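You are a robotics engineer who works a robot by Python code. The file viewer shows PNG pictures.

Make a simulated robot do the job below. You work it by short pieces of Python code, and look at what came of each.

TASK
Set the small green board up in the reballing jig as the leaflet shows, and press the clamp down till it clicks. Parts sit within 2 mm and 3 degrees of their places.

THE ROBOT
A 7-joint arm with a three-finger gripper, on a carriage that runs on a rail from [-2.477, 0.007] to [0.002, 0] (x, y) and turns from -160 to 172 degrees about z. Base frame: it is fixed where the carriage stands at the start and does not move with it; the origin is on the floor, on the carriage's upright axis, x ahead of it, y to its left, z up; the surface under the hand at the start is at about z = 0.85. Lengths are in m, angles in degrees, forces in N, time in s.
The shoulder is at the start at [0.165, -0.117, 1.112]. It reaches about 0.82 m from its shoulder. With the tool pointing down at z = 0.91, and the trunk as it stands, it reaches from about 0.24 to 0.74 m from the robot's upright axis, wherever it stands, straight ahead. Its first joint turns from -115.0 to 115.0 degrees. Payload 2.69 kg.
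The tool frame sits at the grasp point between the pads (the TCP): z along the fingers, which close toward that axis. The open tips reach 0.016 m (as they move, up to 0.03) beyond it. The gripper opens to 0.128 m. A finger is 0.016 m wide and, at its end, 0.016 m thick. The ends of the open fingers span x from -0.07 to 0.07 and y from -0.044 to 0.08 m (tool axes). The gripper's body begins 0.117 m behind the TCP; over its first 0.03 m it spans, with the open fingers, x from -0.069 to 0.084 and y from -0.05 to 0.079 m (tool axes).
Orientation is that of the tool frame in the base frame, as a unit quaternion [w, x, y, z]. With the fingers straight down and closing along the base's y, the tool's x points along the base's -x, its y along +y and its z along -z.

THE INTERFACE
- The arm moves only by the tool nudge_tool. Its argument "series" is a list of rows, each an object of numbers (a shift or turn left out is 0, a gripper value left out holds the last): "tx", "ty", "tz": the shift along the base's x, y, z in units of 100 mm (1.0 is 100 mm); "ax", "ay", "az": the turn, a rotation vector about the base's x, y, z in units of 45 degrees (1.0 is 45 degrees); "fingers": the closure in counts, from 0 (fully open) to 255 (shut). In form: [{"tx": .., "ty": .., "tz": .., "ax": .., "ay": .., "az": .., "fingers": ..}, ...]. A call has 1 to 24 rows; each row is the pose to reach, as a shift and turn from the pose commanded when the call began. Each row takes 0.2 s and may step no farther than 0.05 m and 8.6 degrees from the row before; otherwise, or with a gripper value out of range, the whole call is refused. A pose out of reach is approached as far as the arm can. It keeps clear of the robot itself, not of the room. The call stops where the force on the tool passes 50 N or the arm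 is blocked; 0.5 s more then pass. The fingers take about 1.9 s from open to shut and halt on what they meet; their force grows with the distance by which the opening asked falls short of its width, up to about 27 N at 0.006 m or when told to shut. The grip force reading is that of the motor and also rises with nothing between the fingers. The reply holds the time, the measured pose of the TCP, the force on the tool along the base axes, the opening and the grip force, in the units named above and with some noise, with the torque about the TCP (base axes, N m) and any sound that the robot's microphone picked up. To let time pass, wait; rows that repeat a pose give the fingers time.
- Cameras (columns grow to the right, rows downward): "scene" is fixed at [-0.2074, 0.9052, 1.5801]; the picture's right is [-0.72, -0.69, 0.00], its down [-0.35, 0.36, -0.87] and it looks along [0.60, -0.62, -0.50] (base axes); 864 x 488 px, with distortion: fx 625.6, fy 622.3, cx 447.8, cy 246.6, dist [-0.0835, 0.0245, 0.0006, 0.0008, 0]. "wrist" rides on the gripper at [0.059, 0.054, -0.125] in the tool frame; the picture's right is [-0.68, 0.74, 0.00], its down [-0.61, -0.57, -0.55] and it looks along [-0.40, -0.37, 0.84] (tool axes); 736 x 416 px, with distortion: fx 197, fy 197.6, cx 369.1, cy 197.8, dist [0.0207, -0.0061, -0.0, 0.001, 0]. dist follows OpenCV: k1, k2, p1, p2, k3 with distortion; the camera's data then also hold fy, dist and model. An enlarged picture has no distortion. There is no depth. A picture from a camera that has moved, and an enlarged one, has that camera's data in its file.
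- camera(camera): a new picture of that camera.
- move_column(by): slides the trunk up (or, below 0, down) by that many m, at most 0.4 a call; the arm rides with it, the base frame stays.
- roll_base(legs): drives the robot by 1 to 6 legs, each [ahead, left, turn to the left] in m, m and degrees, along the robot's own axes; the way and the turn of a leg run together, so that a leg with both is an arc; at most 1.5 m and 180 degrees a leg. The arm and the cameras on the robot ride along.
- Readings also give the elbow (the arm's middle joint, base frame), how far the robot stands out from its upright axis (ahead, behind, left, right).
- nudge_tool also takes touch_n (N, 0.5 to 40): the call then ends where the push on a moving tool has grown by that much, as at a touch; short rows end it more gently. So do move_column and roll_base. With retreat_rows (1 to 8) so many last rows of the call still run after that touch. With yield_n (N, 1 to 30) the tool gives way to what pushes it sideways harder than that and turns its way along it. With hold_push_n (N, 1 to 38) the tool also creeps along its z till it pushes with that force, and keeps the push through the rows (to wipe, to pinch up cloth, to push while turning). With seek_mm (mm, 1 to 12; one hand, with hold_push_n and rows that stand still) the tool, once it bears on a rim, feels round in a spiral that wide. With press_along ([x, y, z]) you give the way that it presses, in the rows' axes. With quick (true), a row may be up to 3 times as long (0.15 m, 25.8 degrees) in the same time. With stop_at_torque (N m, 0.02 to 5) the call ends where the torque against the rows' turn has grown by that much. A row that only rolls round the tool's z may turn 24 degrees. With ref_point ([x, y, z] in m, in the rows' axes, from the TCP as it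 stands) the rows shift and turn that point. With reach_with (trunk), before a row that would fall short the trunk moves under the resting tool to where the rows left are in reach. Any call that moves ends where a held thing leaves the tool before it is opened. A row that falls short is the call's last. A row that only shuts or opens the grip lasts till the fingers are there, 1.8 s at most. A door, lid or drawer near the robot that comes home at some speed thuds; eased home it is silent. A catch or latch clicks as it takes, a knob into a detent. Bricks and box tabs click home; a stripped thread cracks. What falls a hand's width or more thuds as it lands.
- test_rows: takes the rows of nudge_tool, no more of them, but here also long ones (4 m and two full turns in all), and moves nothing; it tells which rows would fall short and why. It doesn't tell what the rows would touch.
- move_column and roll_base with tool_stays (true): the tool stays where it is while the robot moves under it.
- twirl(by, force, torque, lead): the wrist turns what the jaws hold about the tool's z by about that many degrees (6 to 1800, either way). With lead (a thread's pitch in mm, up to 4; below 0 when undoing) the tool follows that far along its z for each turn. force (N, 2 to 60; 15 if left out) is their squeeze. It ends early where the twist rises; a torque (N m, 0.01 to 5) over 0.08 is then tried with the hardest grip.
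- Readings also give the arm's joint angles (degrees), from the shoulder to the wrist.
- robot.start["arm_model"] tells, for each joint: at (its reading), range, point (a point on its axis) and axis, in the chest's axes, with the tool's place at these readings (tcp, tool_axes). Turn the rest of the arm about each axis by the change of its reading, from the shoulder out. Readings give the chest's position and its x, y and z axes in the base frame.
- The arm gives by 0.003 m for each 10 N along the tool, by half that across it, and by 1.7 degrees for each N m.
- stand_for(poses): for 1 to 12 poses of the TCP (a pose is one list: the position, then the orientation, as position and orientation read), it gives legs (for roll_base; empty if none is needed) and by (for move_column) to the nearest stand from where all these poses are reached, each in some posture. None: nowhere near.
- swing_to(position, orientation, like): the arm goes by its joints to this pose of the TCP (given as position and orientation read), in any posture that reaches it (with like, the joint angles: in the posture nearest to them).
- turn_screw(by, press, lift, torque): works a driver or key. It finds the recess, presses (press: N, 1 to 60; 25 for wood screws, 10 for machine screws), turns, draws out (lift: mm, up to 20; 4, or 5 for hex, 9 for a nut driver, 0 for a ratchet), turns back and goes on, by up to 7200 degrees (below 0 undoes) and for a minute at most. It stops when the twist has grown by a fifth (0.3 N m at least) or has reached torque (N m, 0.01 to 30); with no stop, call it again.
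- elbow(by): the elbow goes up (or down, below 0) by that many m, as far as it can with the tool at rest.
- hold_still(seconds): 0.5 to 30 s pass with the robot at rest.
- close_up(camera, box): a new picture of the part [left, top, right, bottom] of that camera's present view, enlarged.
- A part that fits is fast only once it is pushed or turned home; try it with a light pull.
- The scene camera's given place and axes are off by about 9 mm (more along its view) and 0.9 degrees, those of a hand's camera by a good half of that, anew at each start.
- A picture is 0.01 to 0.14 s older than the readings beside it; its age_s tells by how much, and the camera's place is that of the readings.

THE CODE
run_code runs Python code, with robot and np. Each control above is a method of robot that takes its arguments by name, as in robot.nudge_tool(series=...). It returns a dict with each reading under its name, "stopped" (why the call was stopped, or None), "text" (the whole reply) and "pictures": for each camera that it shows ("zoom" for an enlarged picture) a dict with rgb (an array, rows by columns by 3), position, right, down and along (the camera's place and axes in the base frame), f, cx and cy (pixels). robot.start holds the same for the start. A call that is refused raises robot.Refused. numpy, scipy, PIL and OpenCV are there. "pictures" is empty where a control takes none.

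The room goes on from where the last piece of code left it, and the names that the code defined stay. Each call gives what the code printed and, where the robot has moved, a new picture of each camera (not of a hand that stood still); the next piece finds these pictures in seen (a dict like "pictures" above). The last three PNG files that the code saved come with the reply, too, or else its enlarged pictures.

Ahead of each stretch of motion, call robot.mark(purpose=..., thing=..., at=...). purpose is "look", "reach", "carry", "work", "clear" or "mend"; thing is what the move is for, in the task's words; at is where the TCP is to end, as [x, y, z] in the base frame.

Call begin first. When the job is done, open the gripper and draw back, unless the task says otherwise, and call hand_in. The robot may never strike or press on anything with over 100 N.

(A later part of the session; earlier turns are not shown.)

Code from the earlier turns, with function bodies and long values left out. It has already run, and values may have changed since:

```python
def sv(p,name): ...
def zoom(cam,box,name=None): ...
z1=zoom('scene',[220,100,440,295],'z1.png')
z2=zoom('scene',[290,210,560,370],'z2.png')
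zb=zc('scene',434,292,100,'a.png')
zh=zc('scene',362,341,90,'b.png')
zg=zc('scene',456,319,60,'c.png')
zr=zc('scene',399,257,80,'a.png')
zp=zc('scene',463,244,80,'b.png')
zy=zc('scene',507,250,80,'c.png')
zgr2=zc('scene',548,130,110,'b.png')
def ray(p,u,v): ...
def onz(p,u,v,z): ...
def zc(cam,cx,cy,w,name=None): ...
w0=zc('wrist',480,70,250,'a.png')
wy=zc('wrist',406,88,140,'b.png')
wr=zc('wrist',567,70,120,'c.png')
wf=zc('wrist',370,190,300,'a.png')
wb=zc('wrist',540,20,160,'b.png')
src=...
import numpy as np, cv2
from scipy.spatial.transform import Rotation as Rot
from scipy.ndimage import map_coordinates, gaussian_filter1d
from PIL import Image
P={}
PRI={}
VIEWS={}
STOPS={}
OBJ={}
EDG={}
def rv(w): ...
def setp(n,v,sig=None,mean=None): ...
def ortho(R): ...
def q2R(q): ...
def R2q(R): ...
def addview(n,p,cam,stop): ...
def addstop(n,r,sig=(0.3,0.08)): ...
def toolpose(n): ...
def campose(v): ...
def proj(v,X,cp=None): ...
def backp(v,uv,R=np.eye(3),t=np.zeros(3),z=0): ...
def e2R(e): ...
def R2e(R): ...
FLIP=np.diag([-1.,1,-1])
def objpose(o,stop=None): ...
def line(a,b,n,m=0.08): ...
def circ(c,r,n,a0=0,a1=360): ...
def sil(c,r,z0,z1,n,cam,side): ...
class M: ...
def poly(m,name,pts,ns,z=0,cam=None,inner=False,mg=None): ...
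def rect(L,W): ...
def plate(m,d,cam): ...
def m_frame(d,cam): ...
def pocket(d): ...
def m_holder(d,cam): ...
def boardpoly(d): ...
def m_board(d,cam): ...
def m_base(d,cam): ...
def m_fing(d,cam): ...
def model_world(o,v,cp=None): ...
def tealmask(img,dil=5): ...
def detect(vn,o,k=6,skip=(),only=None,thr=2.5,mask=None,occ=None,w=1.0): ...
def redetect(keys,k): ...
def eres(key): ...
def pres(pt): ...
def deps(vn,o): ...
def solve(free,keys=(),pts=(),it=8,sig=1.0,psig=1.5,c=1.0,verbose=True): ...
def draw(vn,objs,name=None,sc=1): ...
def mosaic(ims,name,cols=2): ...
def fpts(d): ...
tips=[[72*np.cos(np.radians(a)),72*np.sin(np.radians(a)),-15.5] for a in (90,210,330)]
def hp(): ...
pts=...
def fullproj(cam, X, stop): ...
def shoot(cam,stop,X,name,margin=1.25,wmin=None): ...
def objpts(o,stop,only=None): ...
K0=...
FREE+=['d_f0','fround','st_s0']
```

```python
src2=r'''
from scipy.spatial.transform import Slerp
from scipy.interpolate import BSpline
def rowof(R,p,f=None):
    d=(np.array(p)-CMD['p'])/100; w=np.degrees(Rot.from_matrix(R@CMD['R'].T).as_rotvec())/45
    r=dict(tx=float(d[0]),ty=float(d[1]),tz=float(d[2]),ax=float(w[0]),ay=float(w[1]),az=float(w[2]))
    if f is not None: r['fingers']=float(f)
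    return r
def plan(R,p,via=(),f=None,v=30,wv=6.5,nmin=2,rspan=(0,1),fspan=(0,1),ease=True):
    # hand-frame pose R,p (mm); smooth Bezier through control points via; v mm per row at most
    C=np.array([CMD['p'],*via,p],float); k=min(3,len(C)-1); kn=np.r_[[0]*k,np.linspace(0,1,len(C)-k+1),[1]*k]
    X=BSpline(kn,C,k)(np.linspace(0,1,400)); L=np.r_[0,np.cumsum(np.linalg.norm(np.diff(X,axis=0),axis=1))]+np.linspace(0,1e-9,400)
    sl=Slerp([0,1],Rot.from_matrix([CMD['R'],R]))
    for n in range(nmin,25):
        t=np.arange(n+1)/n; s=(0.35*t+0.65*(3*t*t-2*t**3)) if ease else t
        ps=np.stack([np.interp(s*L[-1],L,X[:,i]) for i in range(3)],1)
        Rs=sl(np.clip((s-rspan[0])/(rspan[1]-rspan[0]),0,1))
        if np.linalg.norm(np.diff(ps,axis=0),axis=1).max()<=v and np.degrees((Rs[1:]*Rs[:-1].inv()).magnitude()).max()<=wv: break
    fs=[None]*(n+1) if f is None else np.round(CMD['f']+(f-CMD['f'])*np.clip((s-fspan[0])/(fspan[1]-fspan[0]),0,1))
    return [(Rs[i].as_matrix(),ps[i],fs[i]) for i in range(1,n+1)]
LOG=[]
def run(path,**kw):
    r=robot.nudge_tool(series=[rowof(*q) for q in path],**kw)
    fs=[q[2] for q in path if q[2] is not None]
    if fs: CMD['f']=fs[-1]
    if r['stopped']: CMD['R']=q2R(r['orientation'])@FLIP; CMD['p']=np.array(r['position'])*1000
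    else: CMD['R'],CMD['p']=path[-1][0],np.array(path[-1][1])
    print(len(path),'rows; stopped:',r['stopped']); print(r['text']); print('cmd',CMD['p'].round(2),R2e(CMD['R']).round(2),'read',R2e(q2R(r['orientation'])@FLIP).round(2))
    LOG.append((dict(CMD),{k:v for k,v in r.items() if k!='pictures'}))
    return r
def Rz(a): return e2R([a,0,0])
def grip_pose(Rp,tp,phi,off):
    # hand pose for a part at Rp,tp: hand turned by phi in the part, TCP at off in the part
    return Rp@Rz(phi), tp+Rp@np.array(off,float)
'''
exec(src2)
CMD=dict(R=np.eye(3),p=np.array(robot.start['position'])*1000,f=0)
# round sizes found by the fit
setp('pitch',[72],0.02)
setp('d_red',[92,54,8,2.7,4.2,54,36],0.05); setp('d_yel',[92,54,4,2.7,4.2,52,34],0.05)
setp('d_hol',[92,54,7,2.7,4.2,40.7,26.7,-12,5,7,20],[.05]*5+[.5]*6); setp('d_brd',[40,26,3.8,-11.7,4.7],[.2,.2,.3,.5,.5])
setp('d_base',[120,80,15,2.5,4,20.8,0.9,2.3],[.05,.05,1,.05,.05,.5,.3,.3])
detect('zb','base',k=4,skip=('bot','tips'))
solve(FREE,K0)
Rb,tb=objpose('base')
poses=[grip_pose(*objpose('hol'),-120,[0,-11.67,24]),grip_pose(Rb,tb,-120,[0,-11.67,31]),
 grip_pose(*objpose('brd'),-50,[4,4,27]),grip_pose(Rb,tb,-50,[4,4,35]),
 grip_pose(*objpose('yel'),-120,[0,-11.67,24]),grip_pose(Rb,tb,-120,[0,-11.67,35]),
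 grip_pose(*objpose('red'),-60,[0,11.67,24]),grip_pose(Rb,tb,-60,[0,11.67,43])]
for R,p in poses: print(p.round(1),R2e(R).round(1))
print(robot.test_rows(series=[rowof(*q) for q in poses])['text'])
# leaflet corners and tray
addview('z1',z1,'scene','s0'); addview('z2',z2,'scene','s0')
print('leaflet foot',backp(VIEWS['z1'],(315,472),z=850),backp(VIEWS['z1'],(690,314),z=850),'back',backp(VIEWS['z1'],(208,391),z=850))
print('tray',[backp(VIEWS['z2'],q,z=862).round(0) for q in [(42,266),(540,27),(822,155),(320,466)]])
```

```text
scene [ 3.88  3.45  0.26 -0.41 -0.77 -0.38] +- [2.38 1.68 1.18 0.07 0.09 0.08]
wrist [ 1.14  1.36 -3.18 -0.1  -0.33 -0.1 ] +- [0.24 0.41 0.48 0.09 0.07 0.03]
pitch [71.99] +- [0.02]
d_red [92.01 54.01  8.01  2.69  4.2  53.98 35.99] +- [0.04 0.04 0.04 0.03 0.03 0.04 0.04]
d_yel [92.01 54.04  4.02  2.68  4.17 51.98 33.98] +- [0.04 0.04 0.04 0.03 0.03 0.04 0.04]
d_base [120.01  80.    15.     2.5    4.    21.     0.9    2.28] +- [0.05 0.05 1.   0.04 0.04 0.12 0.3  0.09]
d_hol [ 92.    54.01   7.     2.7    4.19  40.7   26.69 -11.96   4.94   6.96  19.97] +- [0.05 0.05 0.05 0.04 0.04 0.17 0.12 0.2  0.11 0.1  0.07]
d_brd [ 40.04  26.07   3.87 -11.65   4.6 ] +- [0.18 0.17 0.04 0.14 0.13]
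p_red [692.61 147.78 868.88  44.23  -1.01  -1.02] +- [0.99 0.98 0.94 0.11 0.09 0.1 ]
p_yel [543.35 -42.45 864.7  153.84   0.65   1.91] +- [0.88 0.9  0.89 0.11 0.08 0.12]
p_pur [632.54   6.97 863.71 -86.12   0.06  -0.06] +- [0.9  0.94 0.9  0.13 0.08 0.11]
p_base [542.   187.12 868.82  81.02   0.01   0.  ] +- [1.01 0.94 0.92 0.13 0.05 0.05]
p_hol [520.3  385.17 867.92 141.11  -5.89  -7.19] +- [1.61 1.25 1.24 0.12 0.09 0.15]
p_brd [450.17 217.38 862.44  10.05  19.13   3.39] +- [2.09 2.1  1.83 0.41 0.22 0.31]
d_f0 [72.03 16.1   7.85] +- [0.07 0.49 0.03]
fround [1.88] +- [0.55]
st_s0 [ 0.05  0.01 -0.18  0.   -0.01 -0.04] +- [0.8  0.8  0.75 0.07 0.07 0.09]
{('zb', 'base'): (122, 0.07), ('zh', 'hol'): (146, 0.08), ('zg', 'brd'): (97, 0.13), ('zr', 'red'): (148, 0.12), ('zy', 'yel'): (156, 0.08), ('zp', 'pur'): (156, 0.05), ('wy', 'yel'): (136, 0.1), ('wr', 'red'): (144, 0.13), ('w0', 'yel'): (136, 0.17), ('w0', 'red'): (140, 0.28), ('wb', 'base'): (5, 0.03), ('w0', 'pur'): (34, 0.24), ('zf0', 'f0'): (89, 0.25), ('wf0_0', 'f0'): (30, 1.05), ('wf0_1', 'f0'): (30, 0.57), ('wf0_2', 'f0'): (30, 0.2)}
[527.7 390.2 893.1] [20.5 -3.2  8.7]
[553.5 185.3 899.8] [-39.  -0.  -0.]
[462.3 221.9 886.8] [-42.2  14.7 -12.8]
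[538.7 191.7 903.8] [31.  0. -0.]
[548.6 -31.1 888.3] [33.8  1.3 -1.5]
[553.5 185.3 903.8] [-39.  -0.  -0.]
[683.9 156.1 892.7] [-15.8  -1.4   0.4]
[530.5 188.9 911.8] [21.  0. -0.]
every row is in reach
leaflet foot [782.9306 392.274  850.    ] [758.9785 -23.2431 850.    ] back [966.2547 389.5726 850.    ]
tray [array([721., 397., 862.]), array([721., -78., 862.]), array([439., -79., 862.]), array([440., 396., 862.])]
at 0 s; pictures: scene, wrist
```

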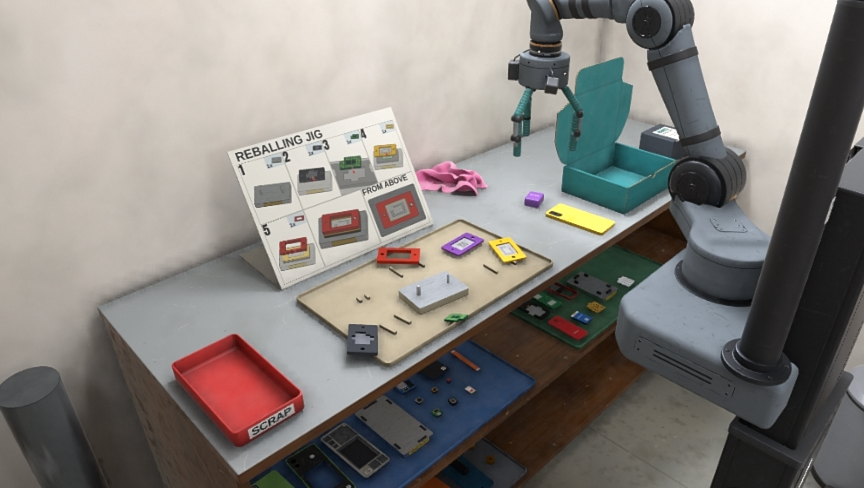

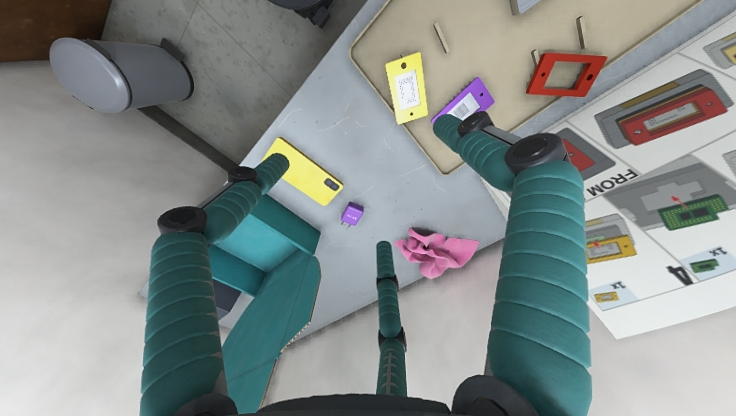

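```python
Rg,pg=grip_pose(*objpose('hol'),-120,[0,-11.67,24])
robot.mark(purpose='reach',thing='dark board holder of the jig',at=list(pg/1000))
Rm=Slerp([0,1],Rot.from_matrix([np.eye(3),Rg]))(0.6).as_matrix()
r=run(plan(Rm,[533,210,1010],f=62,v=42))
addstop('s1',r,(0.8,0.1))
def camrel(r):
    p=robot.camera(camera='wrist')['pictures']['wrist']; Rt=q2R(r['orientation'])
    Rc=ortho(np.c_[p['right'],p['down'],p['along']])
    return Rt.T@(np.array(p['position'])-np.array(r['position']))*1000, R2e(Rt.T@Rc)
print(camrel(r)); v=VIEWS['w0']; print(STOPS['s0']['R'].T@(v['p0']-STOPS['s0']['p']),R2e(STOPS['s0']['R'].T@v['R0']))
```

```text
11 rows; stopped: None
time_s: 2.7
position: [0.5338, 0.2105, 1.012]
orientation: [0.007, -0.108, 0.993, 0.044]
ft_force: [0.0, -0.1, -0.4]
moment: [0.03, 0.0, -0.04]
width: 0.0963
grasp_force: 0.2
joint angles: [26.3, -63.8, 34.4, 79.0, -16.5, 74.6, 2.3]
elbow: [0.3528, 0.0448, 1.3498]
joints allow a turn about the tool's z of: [170.0, -170.0]
trunk travel left (down, up): [-0.749, 0.241]
robot x, y, heading: [-0.0026, 0.0007, 0.1]
stands out: [0.607, 2.688, 0.279, 0.219]
chest position: [0.0001, 0.0007, 1.1321]
chest axes: [[1.0, 0.0, 0.0], [0.0, 1.0, 0.0001], [0.0, -0.0001, 1.0]]
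cmd [ 533.  210. 1010.] [12.35 -1.57  5.36] read [12.36 -1.34  4.93]
(array([  57.1667,   53.1076, -124.0693]), array([132.503 ,   0.1756, -33.3198]))
[  60.    56.  -124.1] [132.5983   0.0228 -33.2573]
at 3 s; pictures: scene, wrist
```

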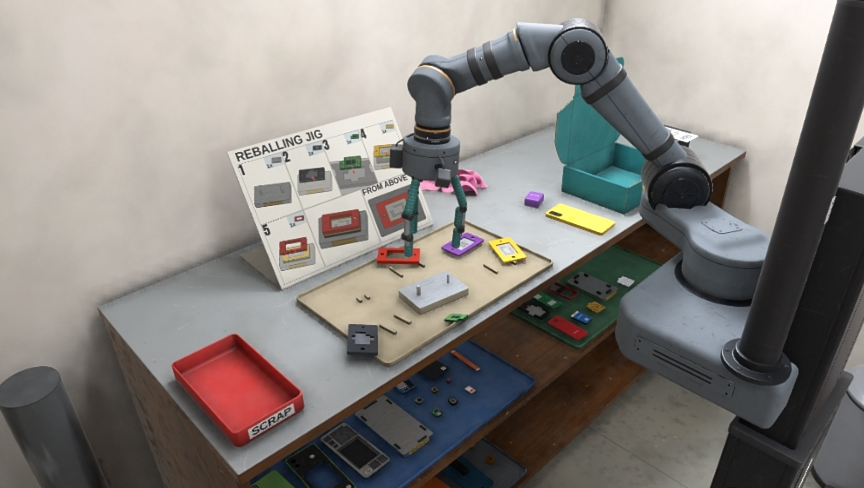

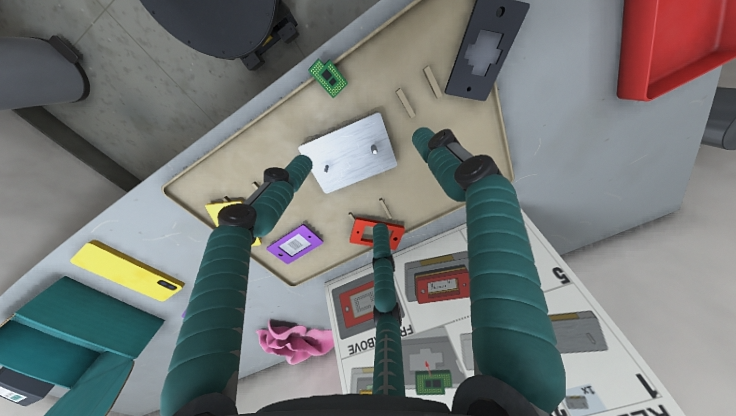

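```python
MR=e2R([132.55,0,-33.28]); MP=np.array([58.9,54.1,-124.8])
def tool_from_cam(Rc,pc):
    Rt=Rc@MR.T; return Rt,pc-Rt@MP
def newstop(n,r,sig=(0.25,0.05)):
    addstop(n,r,sig); p=robot.camera(camera='wrist')['pictures']['wrist']
    S=STOPS[n]; S['read']=S['p'].copy(); S['cmd']=dict(CMD)
    S['R'],S['p']=tool_from_cam(ortho(np.c_[p['right'],p['down'],p['along']]),np.array(p['position'])*1000)
    print(n,'tool by cam',S['p'].round(2),R2e(S['R']@FLIP).round(2),'minus cmd',(S['p']-CMD['p']).round(2),np.degrees(Rot.from_matrix(S['R']@FLIP@CMD['R'].T).as_rotvec()).round(2))
    OBJ['f'+n]=dict(fn=m_fing,dims='d_f'+n,parent='tool'); R=S['w']/2+8
    setp('d_f'+n,[R,ext(R),7.85],[1.5,3,0.03])
def ext(R): return 30-60*(1-np.sqrt(1-((R-33.4)/60)**2))
STOPS['s0']['R'],STOPS['s0']['p']=tool_from_cam(VIEWS['w0']['R0'],VIEWS['w0']['p0']); setp('st_s0',np.zeros(6),[.25]*3+[.05]*3)
print(STOPS['s0']['p'],R2e(STOPS['s0']['R']@FLIP))
newstop('s1',r)
solve(FREE,K0,verbose=False)
def fingocc(v,X):
    # True where a finger (rough capsules) hides X
    if v['stop']=='s0' and v['cam']=='scene': return np.zeros(len(X),bool)
    Rt,pt=toolpose(v['stop']); Rt=Rt@FLIP; R,e=P['d_f'+v['stop']][:2] if 'd_f'+v['stop'] in P else (72,16)
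    c=Rt.T@(campose(v)[1]-pt); Y=(X-pt)@Rt; D=Y-c; Ln=np.linalg.norm(D,axis=1); D/=Ln[:,None]; occ=np.zeros(len(X),bool)
    S=[(R,z-e,8.8) for z in np.arange(4,82,3)]+[(R+7,36-e,13),(R+7,78-e,14)]+[(R+8,z-e,8) for z in np.arange(28,78,4)]+[(R+5+(33-R-5)*s,78-e+(120-78+e)*s,11) for s in np.linspace(0,1,14)]
    for a in (90,210,330):
        u=np.array([np.cos(np.radians(a)),np.sin(np.radians(a)),0])
        for rr,z,rad in S:
            q=u*rr+[0,0,z]-c; t=np.clip(D@q,0,Ln); occ|=np.linalg.norm(q-D*t[:,None],axis=1)<rad
        for z in (-e,-e+2):
            t=(z-c[2])/D[:,2]; occ|=(t<Ln+3)&(np.linalg.norm((c+D*t[:,None]-u*R)[:,:2],axis=1)<8.8)
    return occ
K1=[]
for o in ('base','brd','hol','pur','red'):
    n=shoot('wrist','s1',objpts(o,'s1'),'w1'+o); K1.append((n,o))
shoot('scene','s1',objpts('fs1','s1'),'z1f',1.4)
for i in range(3): shoot('wrist','s1',objpts('fs1','s1',['f%d'%i,'e%d'%i]),'w1f%d'%i)
mosaic([draw(n,[o]) for n,o in K1]+[draw('z1f',['fs1'])]+[draw('w1f%d'%i,['fs1']) for i in range(2)],'a.png')
```

```text
[ 535.6517 -120.4797 1104.2684] [-0.0483  0.0013  0.0321]
s1 tool by cam [ 536.01  210.31 1011.32] [12.39 -1.49  5.03] minus cmd [3.01 0.31 1.32] [-0.34  0.01  0.03]
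at 3 s; pictures: a.png
```

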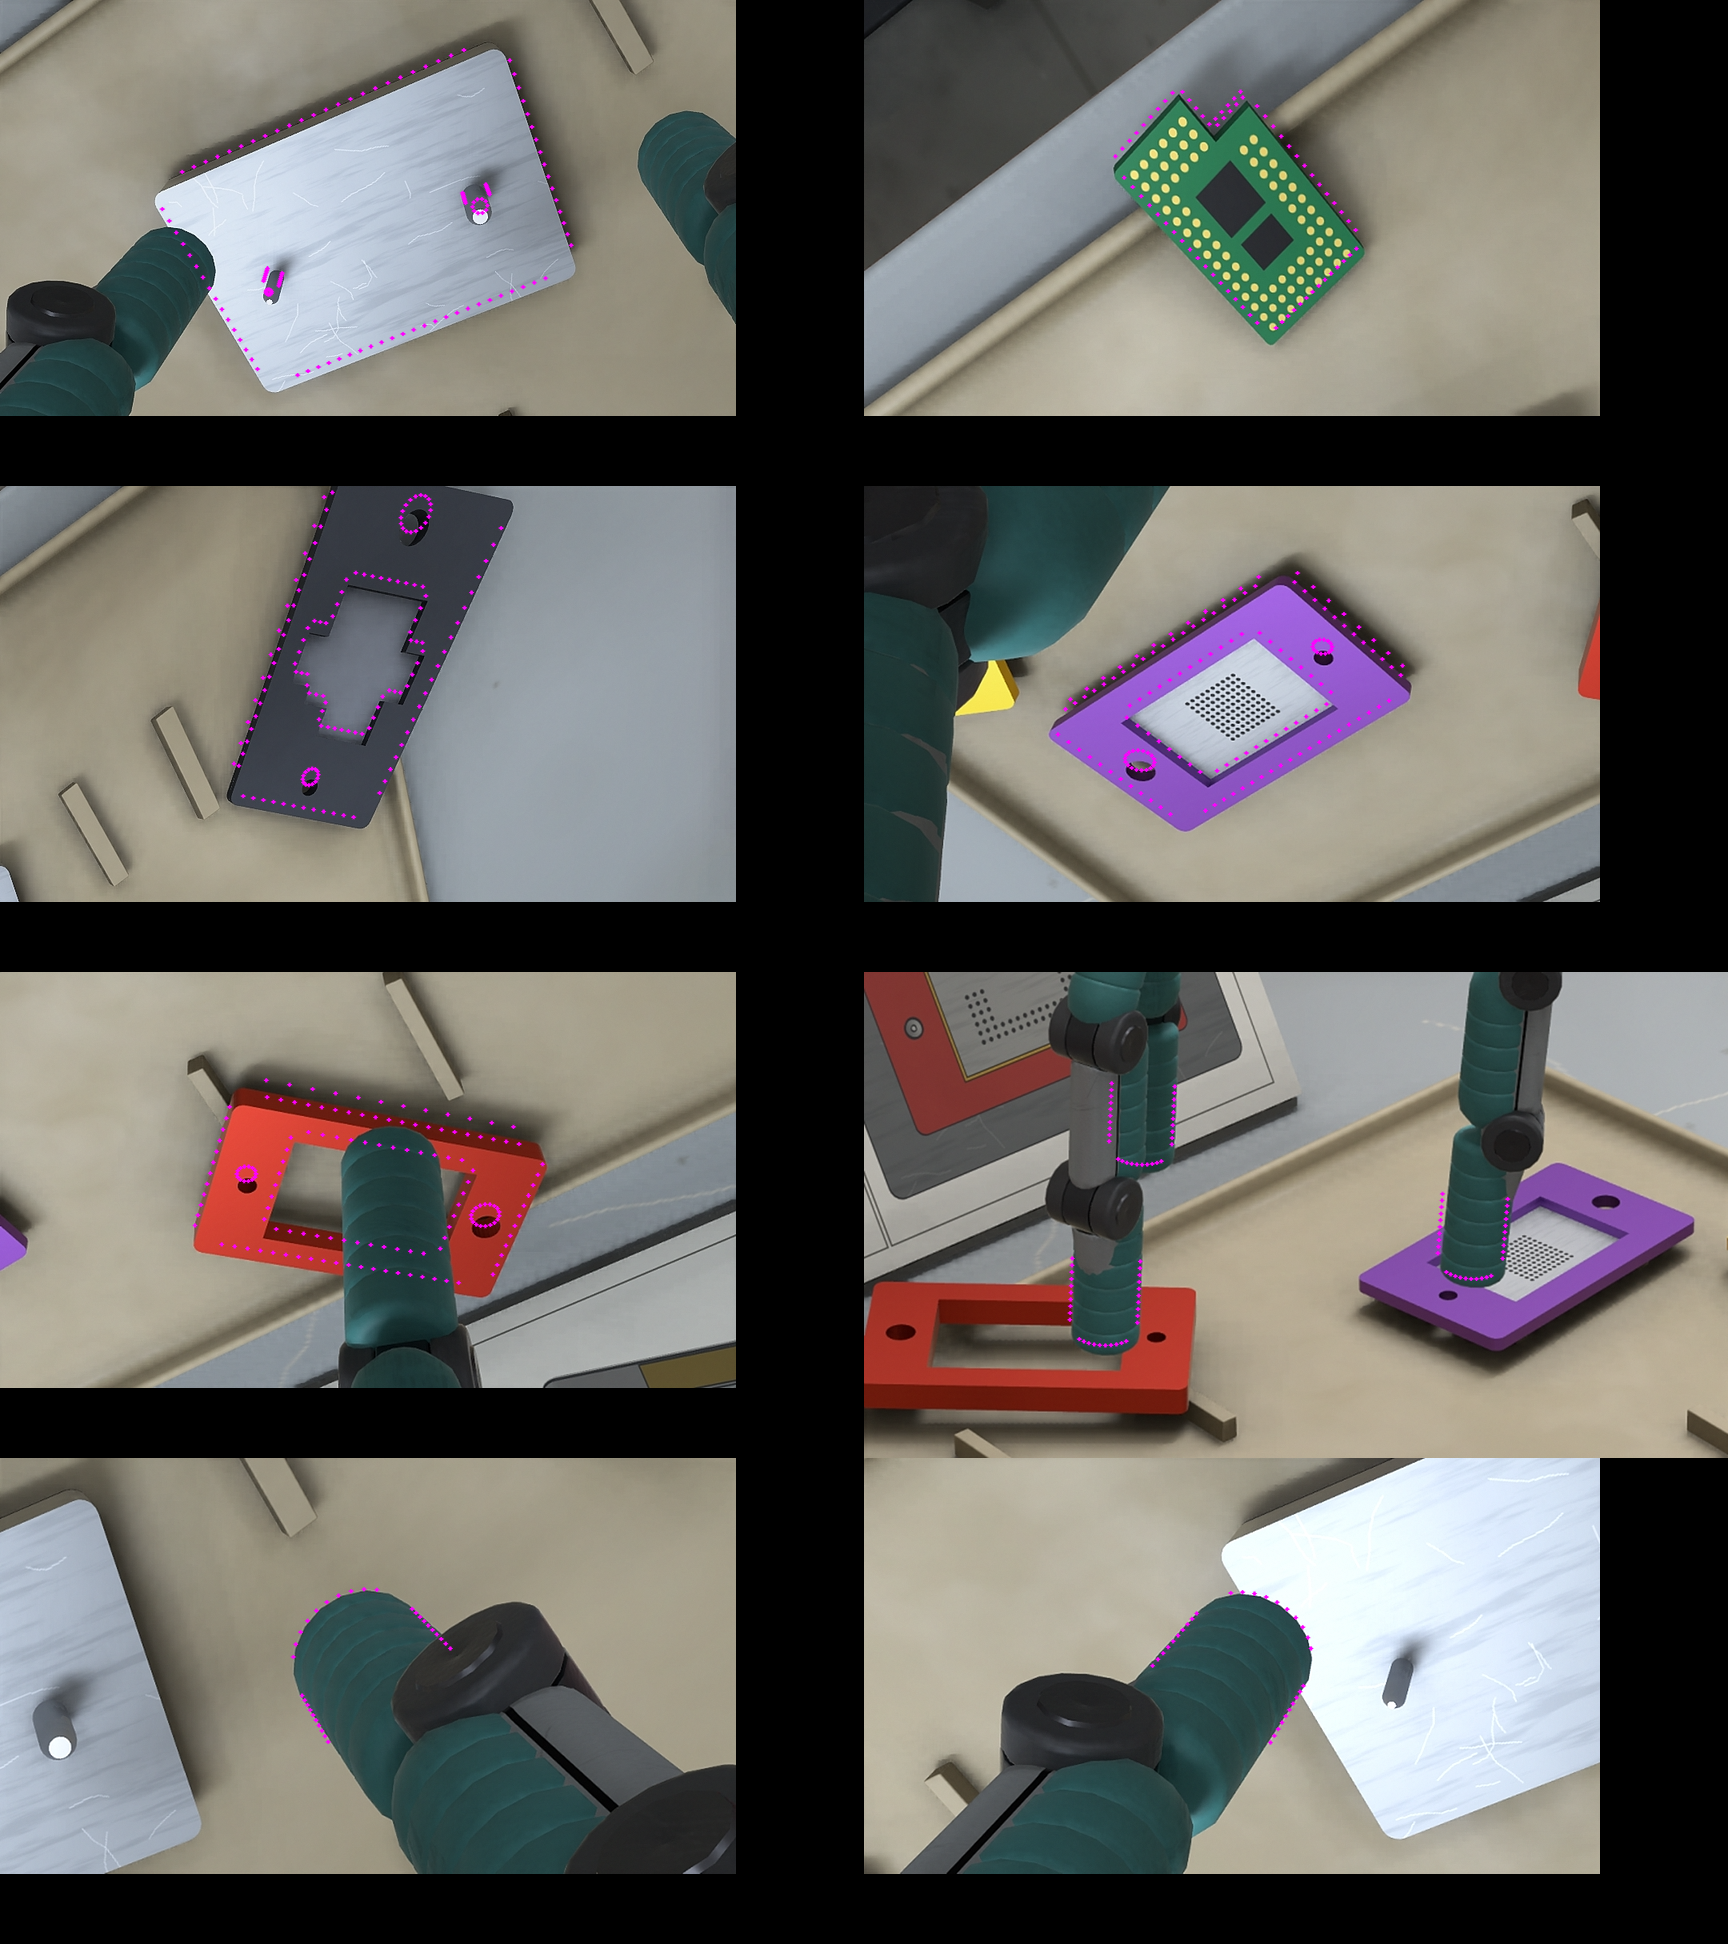

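```python
for s in ('s0','s1'): setp('st_'+s,np.zeros(6),[2]*3+[.12]*3)
for n,o in K1: detect(n,o,k=16,occ=fingocc,skip=('bot','tips'))
solve(['st_s1'],[k for k in K1 if k[1] in('base','pur','red')],c=4,verbose=False); redetect(K1,10)
solve(['st_s1','p_brd','p_hol'],K1+K0,c=3,verbose=False); redetect(K1,6)
detect('z1f','fs1',k=10); K1.append(('z1f','fs1'))
for i in range(3): detect('w1f%d'%i,'fs1',k=8,only=['f%d'%i,'e%d'%i],w=0.5); K1.append(('w1f%d'%i,'fs1'))
FREE+=['st_s1','d_fs1']
solve(FREE,K0+K1,c=2,verbose=False); redetect(K1,3); solve(FREE,K0+K1,c=0.7)
for s in ('s0','s1'):
    R,p=toolpose(s); print(s,p,R2e(R@FLIP),STOPS[s]['r']['position'])
mosaic([draw(n,[o]) for n,o in K1[:6]],'a.png')
```

```text
scene [ 2.57  4.24 -0.23 -0.4  -0.76 -0.32] +- [2.2  1.64 1.43 0.06 0.08 0.07]
wrist [ 1.82 -0.7  -3.8  -0.06 -0.34 -0.05] +- [0.17 0.35 0.45 0.06 0.05 0.03]
pitch [71.99] +- [0.02]
d_red [92.01 54.01  8.02  2.69  4.19 53.97 35.99] +- [0.04 0.04 0.04 0.03 0.03 0.04 0.04]
d_yel [92.01 54.04  4.02  2.68  4.18 51.99 33.97] +- [0.04 0.04 0.04 0.03 0.03 0.04 0.04]
d_base [120.01  80.01  15.     2.5    4.01  21.     0.9    2.28] +- [0.05 0.04 1.   0.03 0.03 0.12 0.3  0.07]
d_hol [ 92.    54.02   7.     2.7    4.19  40.62  26.7  -11.96   4.93   6.94  19.97] +- [0.05 0.04 0.05 0.04 0.03 0.14 0.1  0.16 0.1  0.07 0.06]
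d_brd [ 40.04  26.04   3.86 -11.63   4.61] +- [0.07 0.06 0.04 0.07 0.08]
p_red [692.89 148.94 868.64  44.19  -1.05  -1.01] +- [1.42 1.45 1.05 0.1  0.08 0.09]
p_yel [543.47 -41.16 864.3  153.79   0.67   1.88] +- [1.43 1.42 1.06 0.1  0.08 0.11]
p_pur [632.65   8.25 863.42 -86.18   0.07  -0.03] +- [1.42 1.43 1.05 0.11 0.07 0.1 ]
p_base [542.29 188.39 868.51  80.97  -0.    -0.01] +- [1.42 1.42 1.03 0.1  0.05 0.05]
p_hol [521.04 386.24 867.38 141.07  -5.85  -7.24] +- [1.49 1.43 1.04 0.1  0.07 0.14]
p_brd [449.52 219.73 863.14  10.02  19.13   3.43] +- [1.43 1.42 1.03 0.18 0.11 0.16]
d_f0 [72.01 16.1   7.85] +- [0.06 0.48 0.03]
fround [2.02] +- [0.42]
st_s0 [ 1.15 -0.73  0.06 -0.   -0.05 -0.04] +- [1.43 1.4  1.07 0.07 0.07 0.08]
st_s1 [-0.87  0.7  -1.28 -0.02  0.1  -0.02] +- [1.41 1.4  1.03 0.07 0.07 0.08]
d_fs1 [56.32 25.19  7.86] +- [0.05 0.5  0.02]
{('zb', 'base'): (122, 0.06), ('zh', 'hol'): (146, 0.09), ('zg', 'brd'): (97, 0.13), ('zr', 'red'): (148, 0.11), ('zy', 'yel'): (156, 0.08), ('zp', 'pur'): (156, 0.05), ('wy', 'yel'): (136, 0.1), ('wr', 'red'): (144, 0.11), ('w0', 'yel'): (136, 0.18), ('w0', 'red'): (140, 0.28), ('wb', 'base'): (5, 0.02), ('w0', 'pur'): (34, 0.18), ('zf0', 'f0'): (89, 0.27), ('wf0_0', 'f0'): (30, 0.98), ('wf0_1', 'f0'): (30, 0.56), ('wf0_2', 'f0'): (30, 0.19), ('w1base', 'base'): (114, 0.05), ('w1brd', 'brd'): (65, 0.05), ('w1hol', 'hol'): (129, 0.06), ('w1pur', 'pur'): (127, 0.05), ('w1red', 'red'): (101, 0.07), ('z1f', 'fs1'): (76, 0.23), ('w1f0', 'fs1'): (27, 0.82), ('w1f1', 'fs1'): (30, 0.77), ('w1f2', 'fs1'): (30, 0.29)}
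s0 [ 536.8052 -121.2057 1104.3275] [-0.0862 -0.0471  0.0275] [0.5368, -0.1224, 1.105]
s1 [ 535.1381  211.0117 1010.0367] [12.3675 -1.3886  5.0298] [0.5338, 0.2105, 1.012]
at 3 s; pictures: a.png
```

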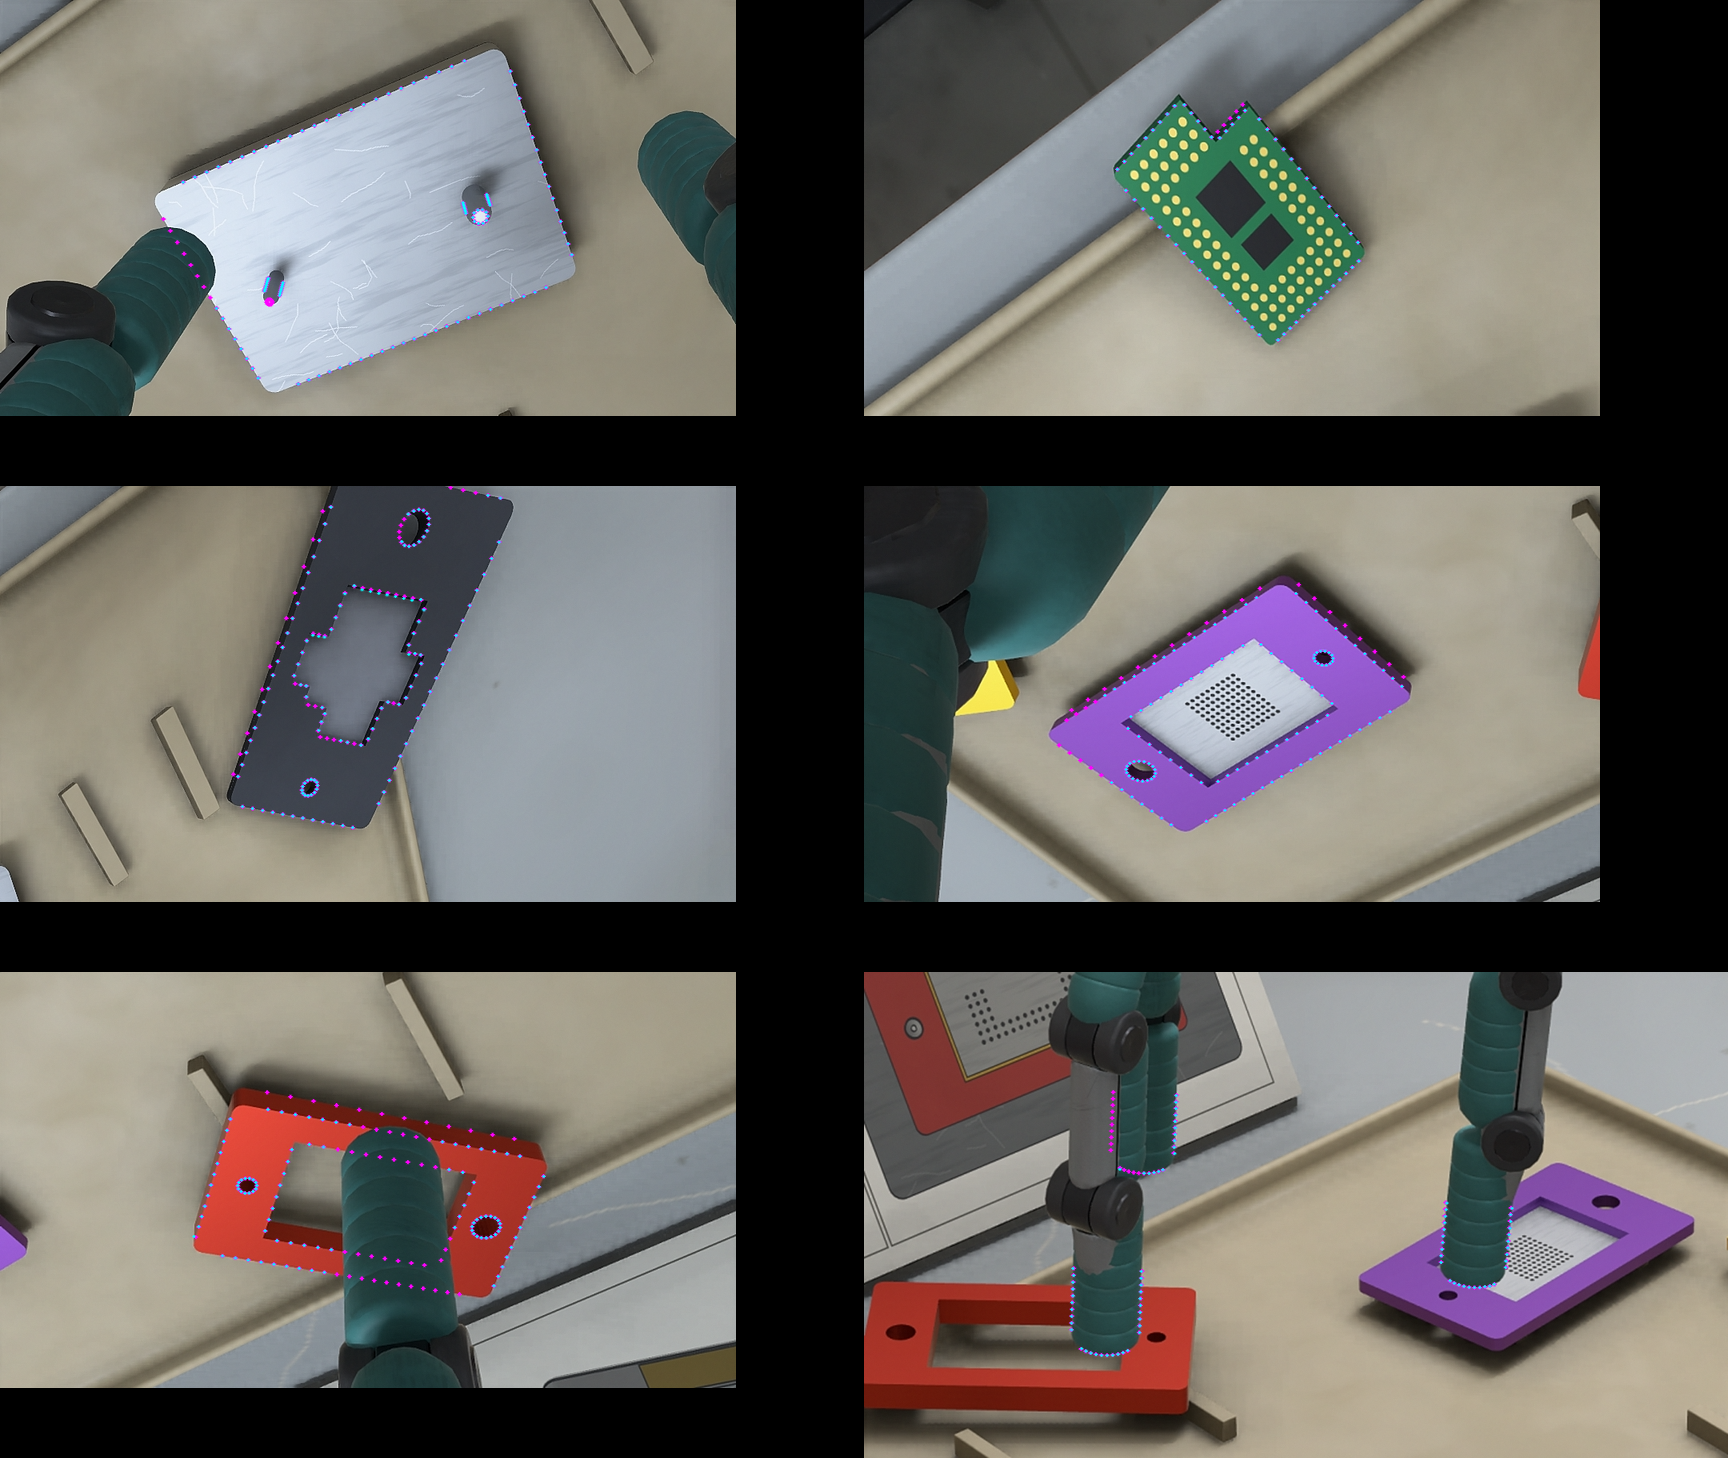

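```python
def to_cmd(R,p,stop):
    # command that should bring the hand to the true pose R,p, given the error seen at that stop
    Rt,pt=toolpose(stop); C=STOPS[stop]['cmd']
    return R@(Rt@FLIP).T@C['R'], p-pt+C['p']
Rg,pg=grip_pose(*objpose('hol'),-120,[0,-11.67,23.4])
pre=pg+Rg[:,2]*22-np.array([1.0,1.0,0])
r=run(plan(Rg,pre,via=[pre+Rg[:,2]*55],v=36))
newstop('s2',r,(2,.12))
def measure(stop,objs,fing=True,scene=(),free=(),first=None,k0=18,skip={},occs={},show=True):
    K=[]
    for o in objs:
        n=shoot('wrist',stop,objpts(o,stop),'w'+stop+o,1.15); K.append((n,o))
    for o in scene:
        n=shoot('scene',stop,objpts(o,stop),'z'+stop+o,1.3); K.append((n,o))
    for n,o in K: detect(n,o,k=k0,occ=occs.get(o,fingocc),skip=('bot','tips')+tuple(skip.get(o,())))
    fr=['st_'+stop]+list(free)
    for k,c in ((k0*2//3,5),(7,3),(4,1.5),(3,1)):
        solve(fr,K,c=c,verbose=False); redetect(K,k)
    shown=list(K)
    if fing:
        f='f'+stop; n=shoot('scene',stop,objpts(f,stop),'z'+stop+'f',1.4); detect(n,f,k=5); KF=[(n,f)]; shown.append((n,f))
        for i in range(3):
            on=['f%d'%i,'e%d'%i]; n=shoot('wrist',stop,objpts(f,stop,on),'w%sf%d'%(stop,i)); detect(n,f,k=8,only=on,w=0.5); KF.append((n,f))
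        fr.append('d_'+f); solve(fr,K+KF,c=1.5,verbose=False); redetect(KF,3); K+=KF
    solve(fr,K,c=0.7)
    R,p=toolpose(stop); C=STOPS[stop]['cmd']
    print('hand',p.round(2),R2e(R@FLIP).round(2),'minus cmd',(p-C['p']).round(2),np.degrees(Rot.from_matrix(R@FLIP@C['R'].T).as_rotvec()).round(2))
    if show: mosaic([draw(n,[o]) for n,o in shown],'a.png')
    return K
K2=measure('s2',['hol','base'])
```

```text
8 rows; stopped: None
time_s: 4.8
position: [0.527, 0.3879, 0.9141]
orientation: [0.016, -0.179, 0.981, 0.078]
ft_force: [-0.7, 0.6, 0.6]
moment: [0.02, 0.01, 0.04]
width: 0.0963
grasp_force: 0.0
joint angles: [7.3, -56.8, 55.2, 62.5, -10.6, 64.9, 7.5]
elbow: [0.3829, 0.1729, 1.271]
joints allow a turn about the tool's z of: [160.0, -180.0]
trunk travel left (down, up): [-0.749, 0.241]
robot x, y, heading: [-0.0026, 0.0007, 0.1]
stands out: [0.601, 2.688, 0.454, 0.218]
chest position: [-0.0, 0.0006, 1.1321]
chest axes: [[1.0, 0.0, 0.0001], [0.0, 1.0, 0.0001], [-0.0001, -0.0001, 1.0]]
cmd [527.41 386.81 913.64] [20.45 -3.3   8.7 ] read [20.43 -3.4   8.48]
s2 tool by cam [526.55 388.61 915.55] [20.35 -3.37  8.52] minus cmd [-0.86  1.8   1.91] [-0.14 -0.13 -0.1 ]
st_s2 [ 1.51 -0.58 -2.02  0.04 -0.03 -0.03] +- [0.06 0.03 0.11 0.03 0.06 0.01]
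d_fs2 [56.3  25.17  7.86] +- [0.04 0.11 0.02]
{('ws2hol', 'hol'): (145, 0.09), ('ws2base', 'base'): (55, 0.06), ('zs2f', 'fs2'): (73, 0.32), ('ws2f0', 'fs2'): (27, 0.85), ('ws2f1', 'fs2'): (30, 0.86), ('ws2f2', 'fs2'): (30, 0.25)}
hand [528.06 388.04 913.54] [20.32 -3.41  8.55] minus cmd [ 0.65  1.23 -0.11] [-0.1  -0.16 -0.13]
at 5 s; pictures: scene, wrist, a.png
```

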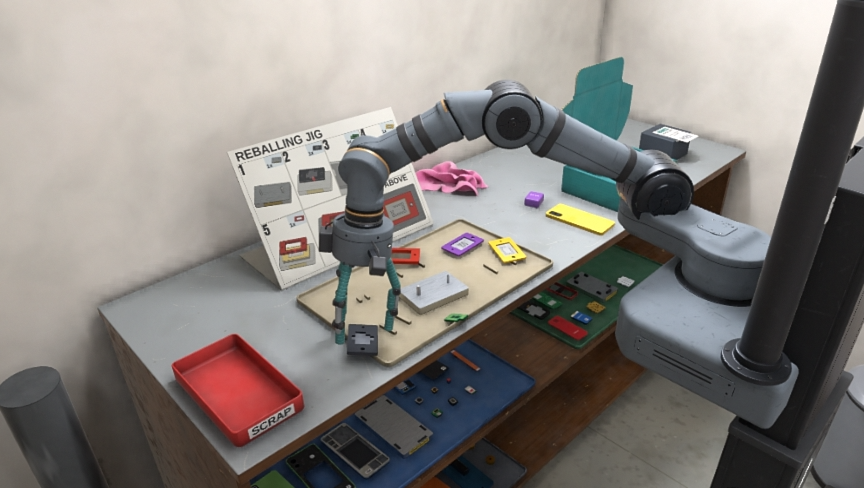

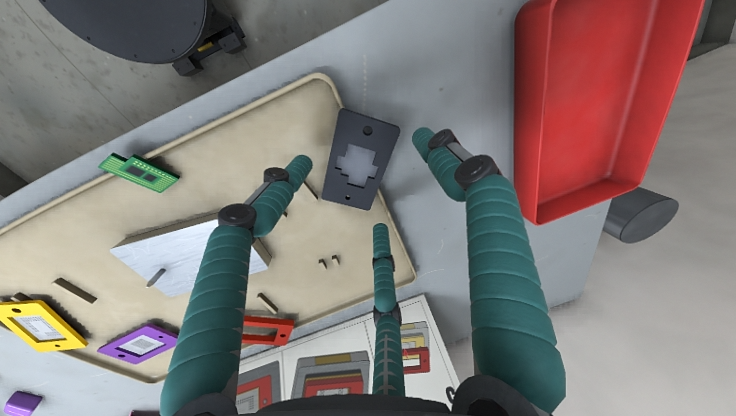

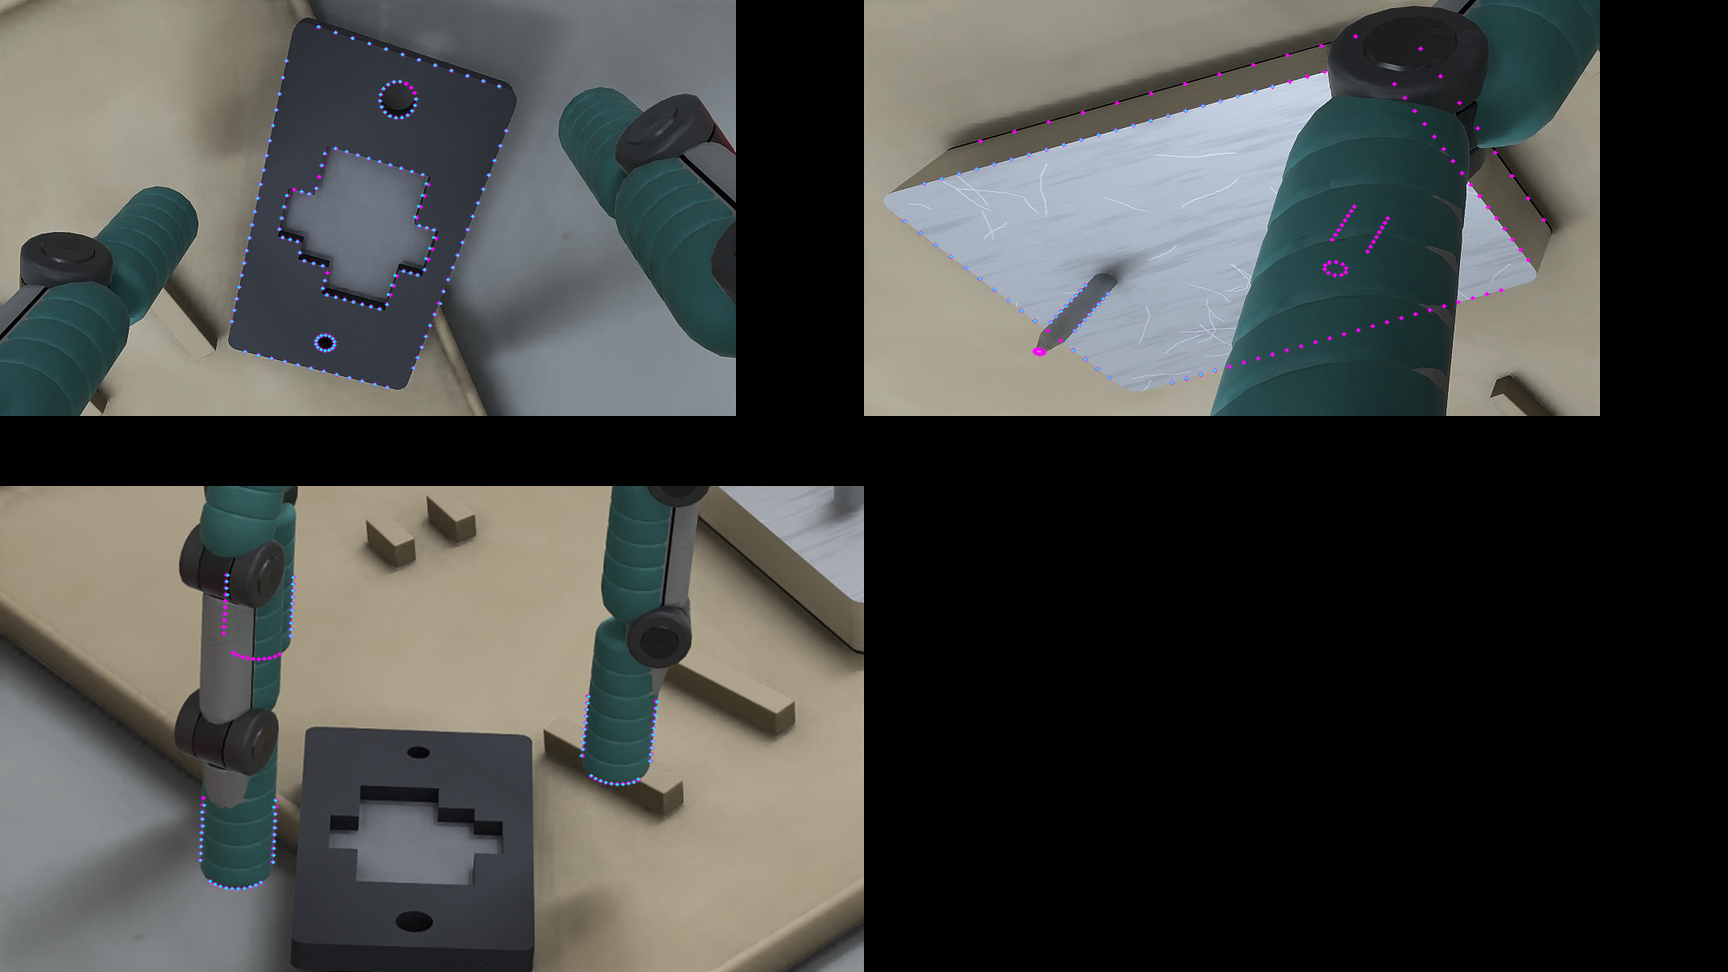

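```python
FREE+=['st_s2','d_fs2']; KALL=K0+K1+K2
detect('zs2f','fs2',k=3,skip=('f2','e2'))
solve(FREE,KALL,c=0.7,verbose=False)
for n in ('scene','wrist','p_hol','p_base','p_brd','d_fs2'): print(n,P[n].round(2))
rib=[backp(VIEWS['zh'],q,z=859.4) for q in [(597,81),(619,66),(769,145),(748,160)]]
Rh,th=objpose('hol'); print('rib in holder frame',[(Rh.T@(q-th)).round(1) for q in rib])
Rt,pt=toolpose('s2'); print('hand in holder',Rh.T@(pt-th),R2e(Rh.T@Rt@FLIP))
```

```text
scene [ 2.91  4.08 -0.75 -0.4  -0.77 -0.34]
wrist [ 1.84 -0.66 -3.81 -0.06 -0.34 -0.05]
p_hol [520.46 386.4  867.78 141.08  -5.86  -7.23]
p_base [541.77 188.57 868.91  80.99  -0.    -0.01]
p_brd [448.99 219.88 863.56  10.03  19.14   3.43]
d_fs2 [56.3  25.23  7.86]
rib in holder frame [array([-48. ,  29.8,   0.3]), array([-52.3,  34.1,   1.2]), array([-24.1,  62.6,   2. ]), array([-19.9,  58.5,   1. ])]
hand in holder [  0.4142 -11.6071  45.241 ] [-120.0996   -0.1364   -0.1536]
at 5 s; pictures: none, as the robot has not moved
```

```python
Rg,pg=grip_pose(*objpose('hol'),-120,[0,-11.67,23.3])
Rc,pc=to_cmd(Rg,pg,'s2')
r=run(plan(Rc,pc,f=80,v=8)+[(Rc,pc,90),(Rc,pc,99),(Rc,pc,108),(Rc,pc,108)])
newstop('s3',r,(2,.12))
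OBJ['hol3']=dict(fn=m_holder,dims='d_hol',pose='p_hol3'); setp('p_hol3',P['p_hol'].copy())
K3=measure('s3',['hol3','base'],scene=['hol3'],free=['p_hol3'])
def inhand(o,stop):
    Rt,pt=toolpose(stop); Rt=Rt@FLIP; Rh,th=objpose(o,stop); return Rh.T@Rt,Rh.T@(pt-th)
def pih(o,stop):
    R,t=inhand(o,stop); print('hand in',o,t.round(2),R2e(R).round(2)); Rf,e=P['d_f'+stop][:2]
    print(' tips',[(R@np.array([Rf*np.cos(np.radians(a)),Rf*np.sin(np.radians(a)),-e])+t).round(2) for a in (90,210,330)])
pih('hol3','s3')
```

```text
8 rows; stopped: None
time_s: 7.2
position: [0.5279, 0.3902, 0.8927]
orientation: [0.013, -0.179, 0.98, 0.082]
ft_force: [0.2, -1.0, 0.4]
mean force: [0.11, 0.18, 0.28]
moment: [-0.02, 0.02, -0.02]
width: 0.0771
grasp_force: 12.8
joint angles: [8.9, -58.5, 58.5, 60.9, -9.3, 62.9, 7.8]
elbow: [0.3868, 0.1779, 1.2496]
joints allow a turn about the tool's z of: [160.0, -180.0]
trunk travel left (down, up): [-0.749, 0.241]
robot x, y, heading: [-0.0026, 0.0007, 0.1]
stands out: [0.592, 2.688, 0.448, 0.218]
chest position: [-0.0007, 0.0, 1.1315]
chest axes: [[1.0, 0.0, 0.0], [0.0, 1.0, 0.0], [0.0, 0.0, 1.0]]
cmd [527.78 390.14 891.96] [20.57 -3.18  8.85] read [20.45 -3.15  9.  ]
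s3 tool by cam [526.79 390.69 891.35] [20.31 -3.18  8.98] minus cmd [-0.99  0.55 -0.6 ] [ 0.12  0.05 -0.25]
st_s3 [ 0.51 -0.19  0.77  0.06 -0.04  0.04] +- [0.2  0.15 0.23 0.04 0.07 0.04]
p_hol3 [519.7  385.55 867.79 140.94  -5.86  -7.09] +- [0.21 0.15 0.21 0.06 0.05 0.16]
d_fs3 [46.57 28.39  7.86] +- [0.04 0.1  0.02]
{('ws3hol3', 'hol3'): (132, 0.07), ('ws3base', 'base'): (91, 0.08), ('zs3hol3', 'hol3'): (121, 0.07), ('zs3f', 'fs3'): (69, 0.35), ('ws3f0', 'fs3'): (21, 1.44), ('ws3f1', 'fs3'): (28, 0.54), ('ws3f2', 'fs3'): (30, 0.27)}
hand [527.3  390.5  892.12] [20.35 -3.23  9.02] minus cmd [-0.48  0.36  0.16] [ 0.18  0.02 -0.21]
hand in hol3 [ -0.28 -11.6   23.24] [-119.98   -0.06    0.4 ]
 tips [array([ 40.21, -34.99,  -4.83]), array([-0.14, 34.85, -5.35]), array([-40.45, -35.02,  -5.27])]
at 7 s; pictures: scene, wrist, a.png
```

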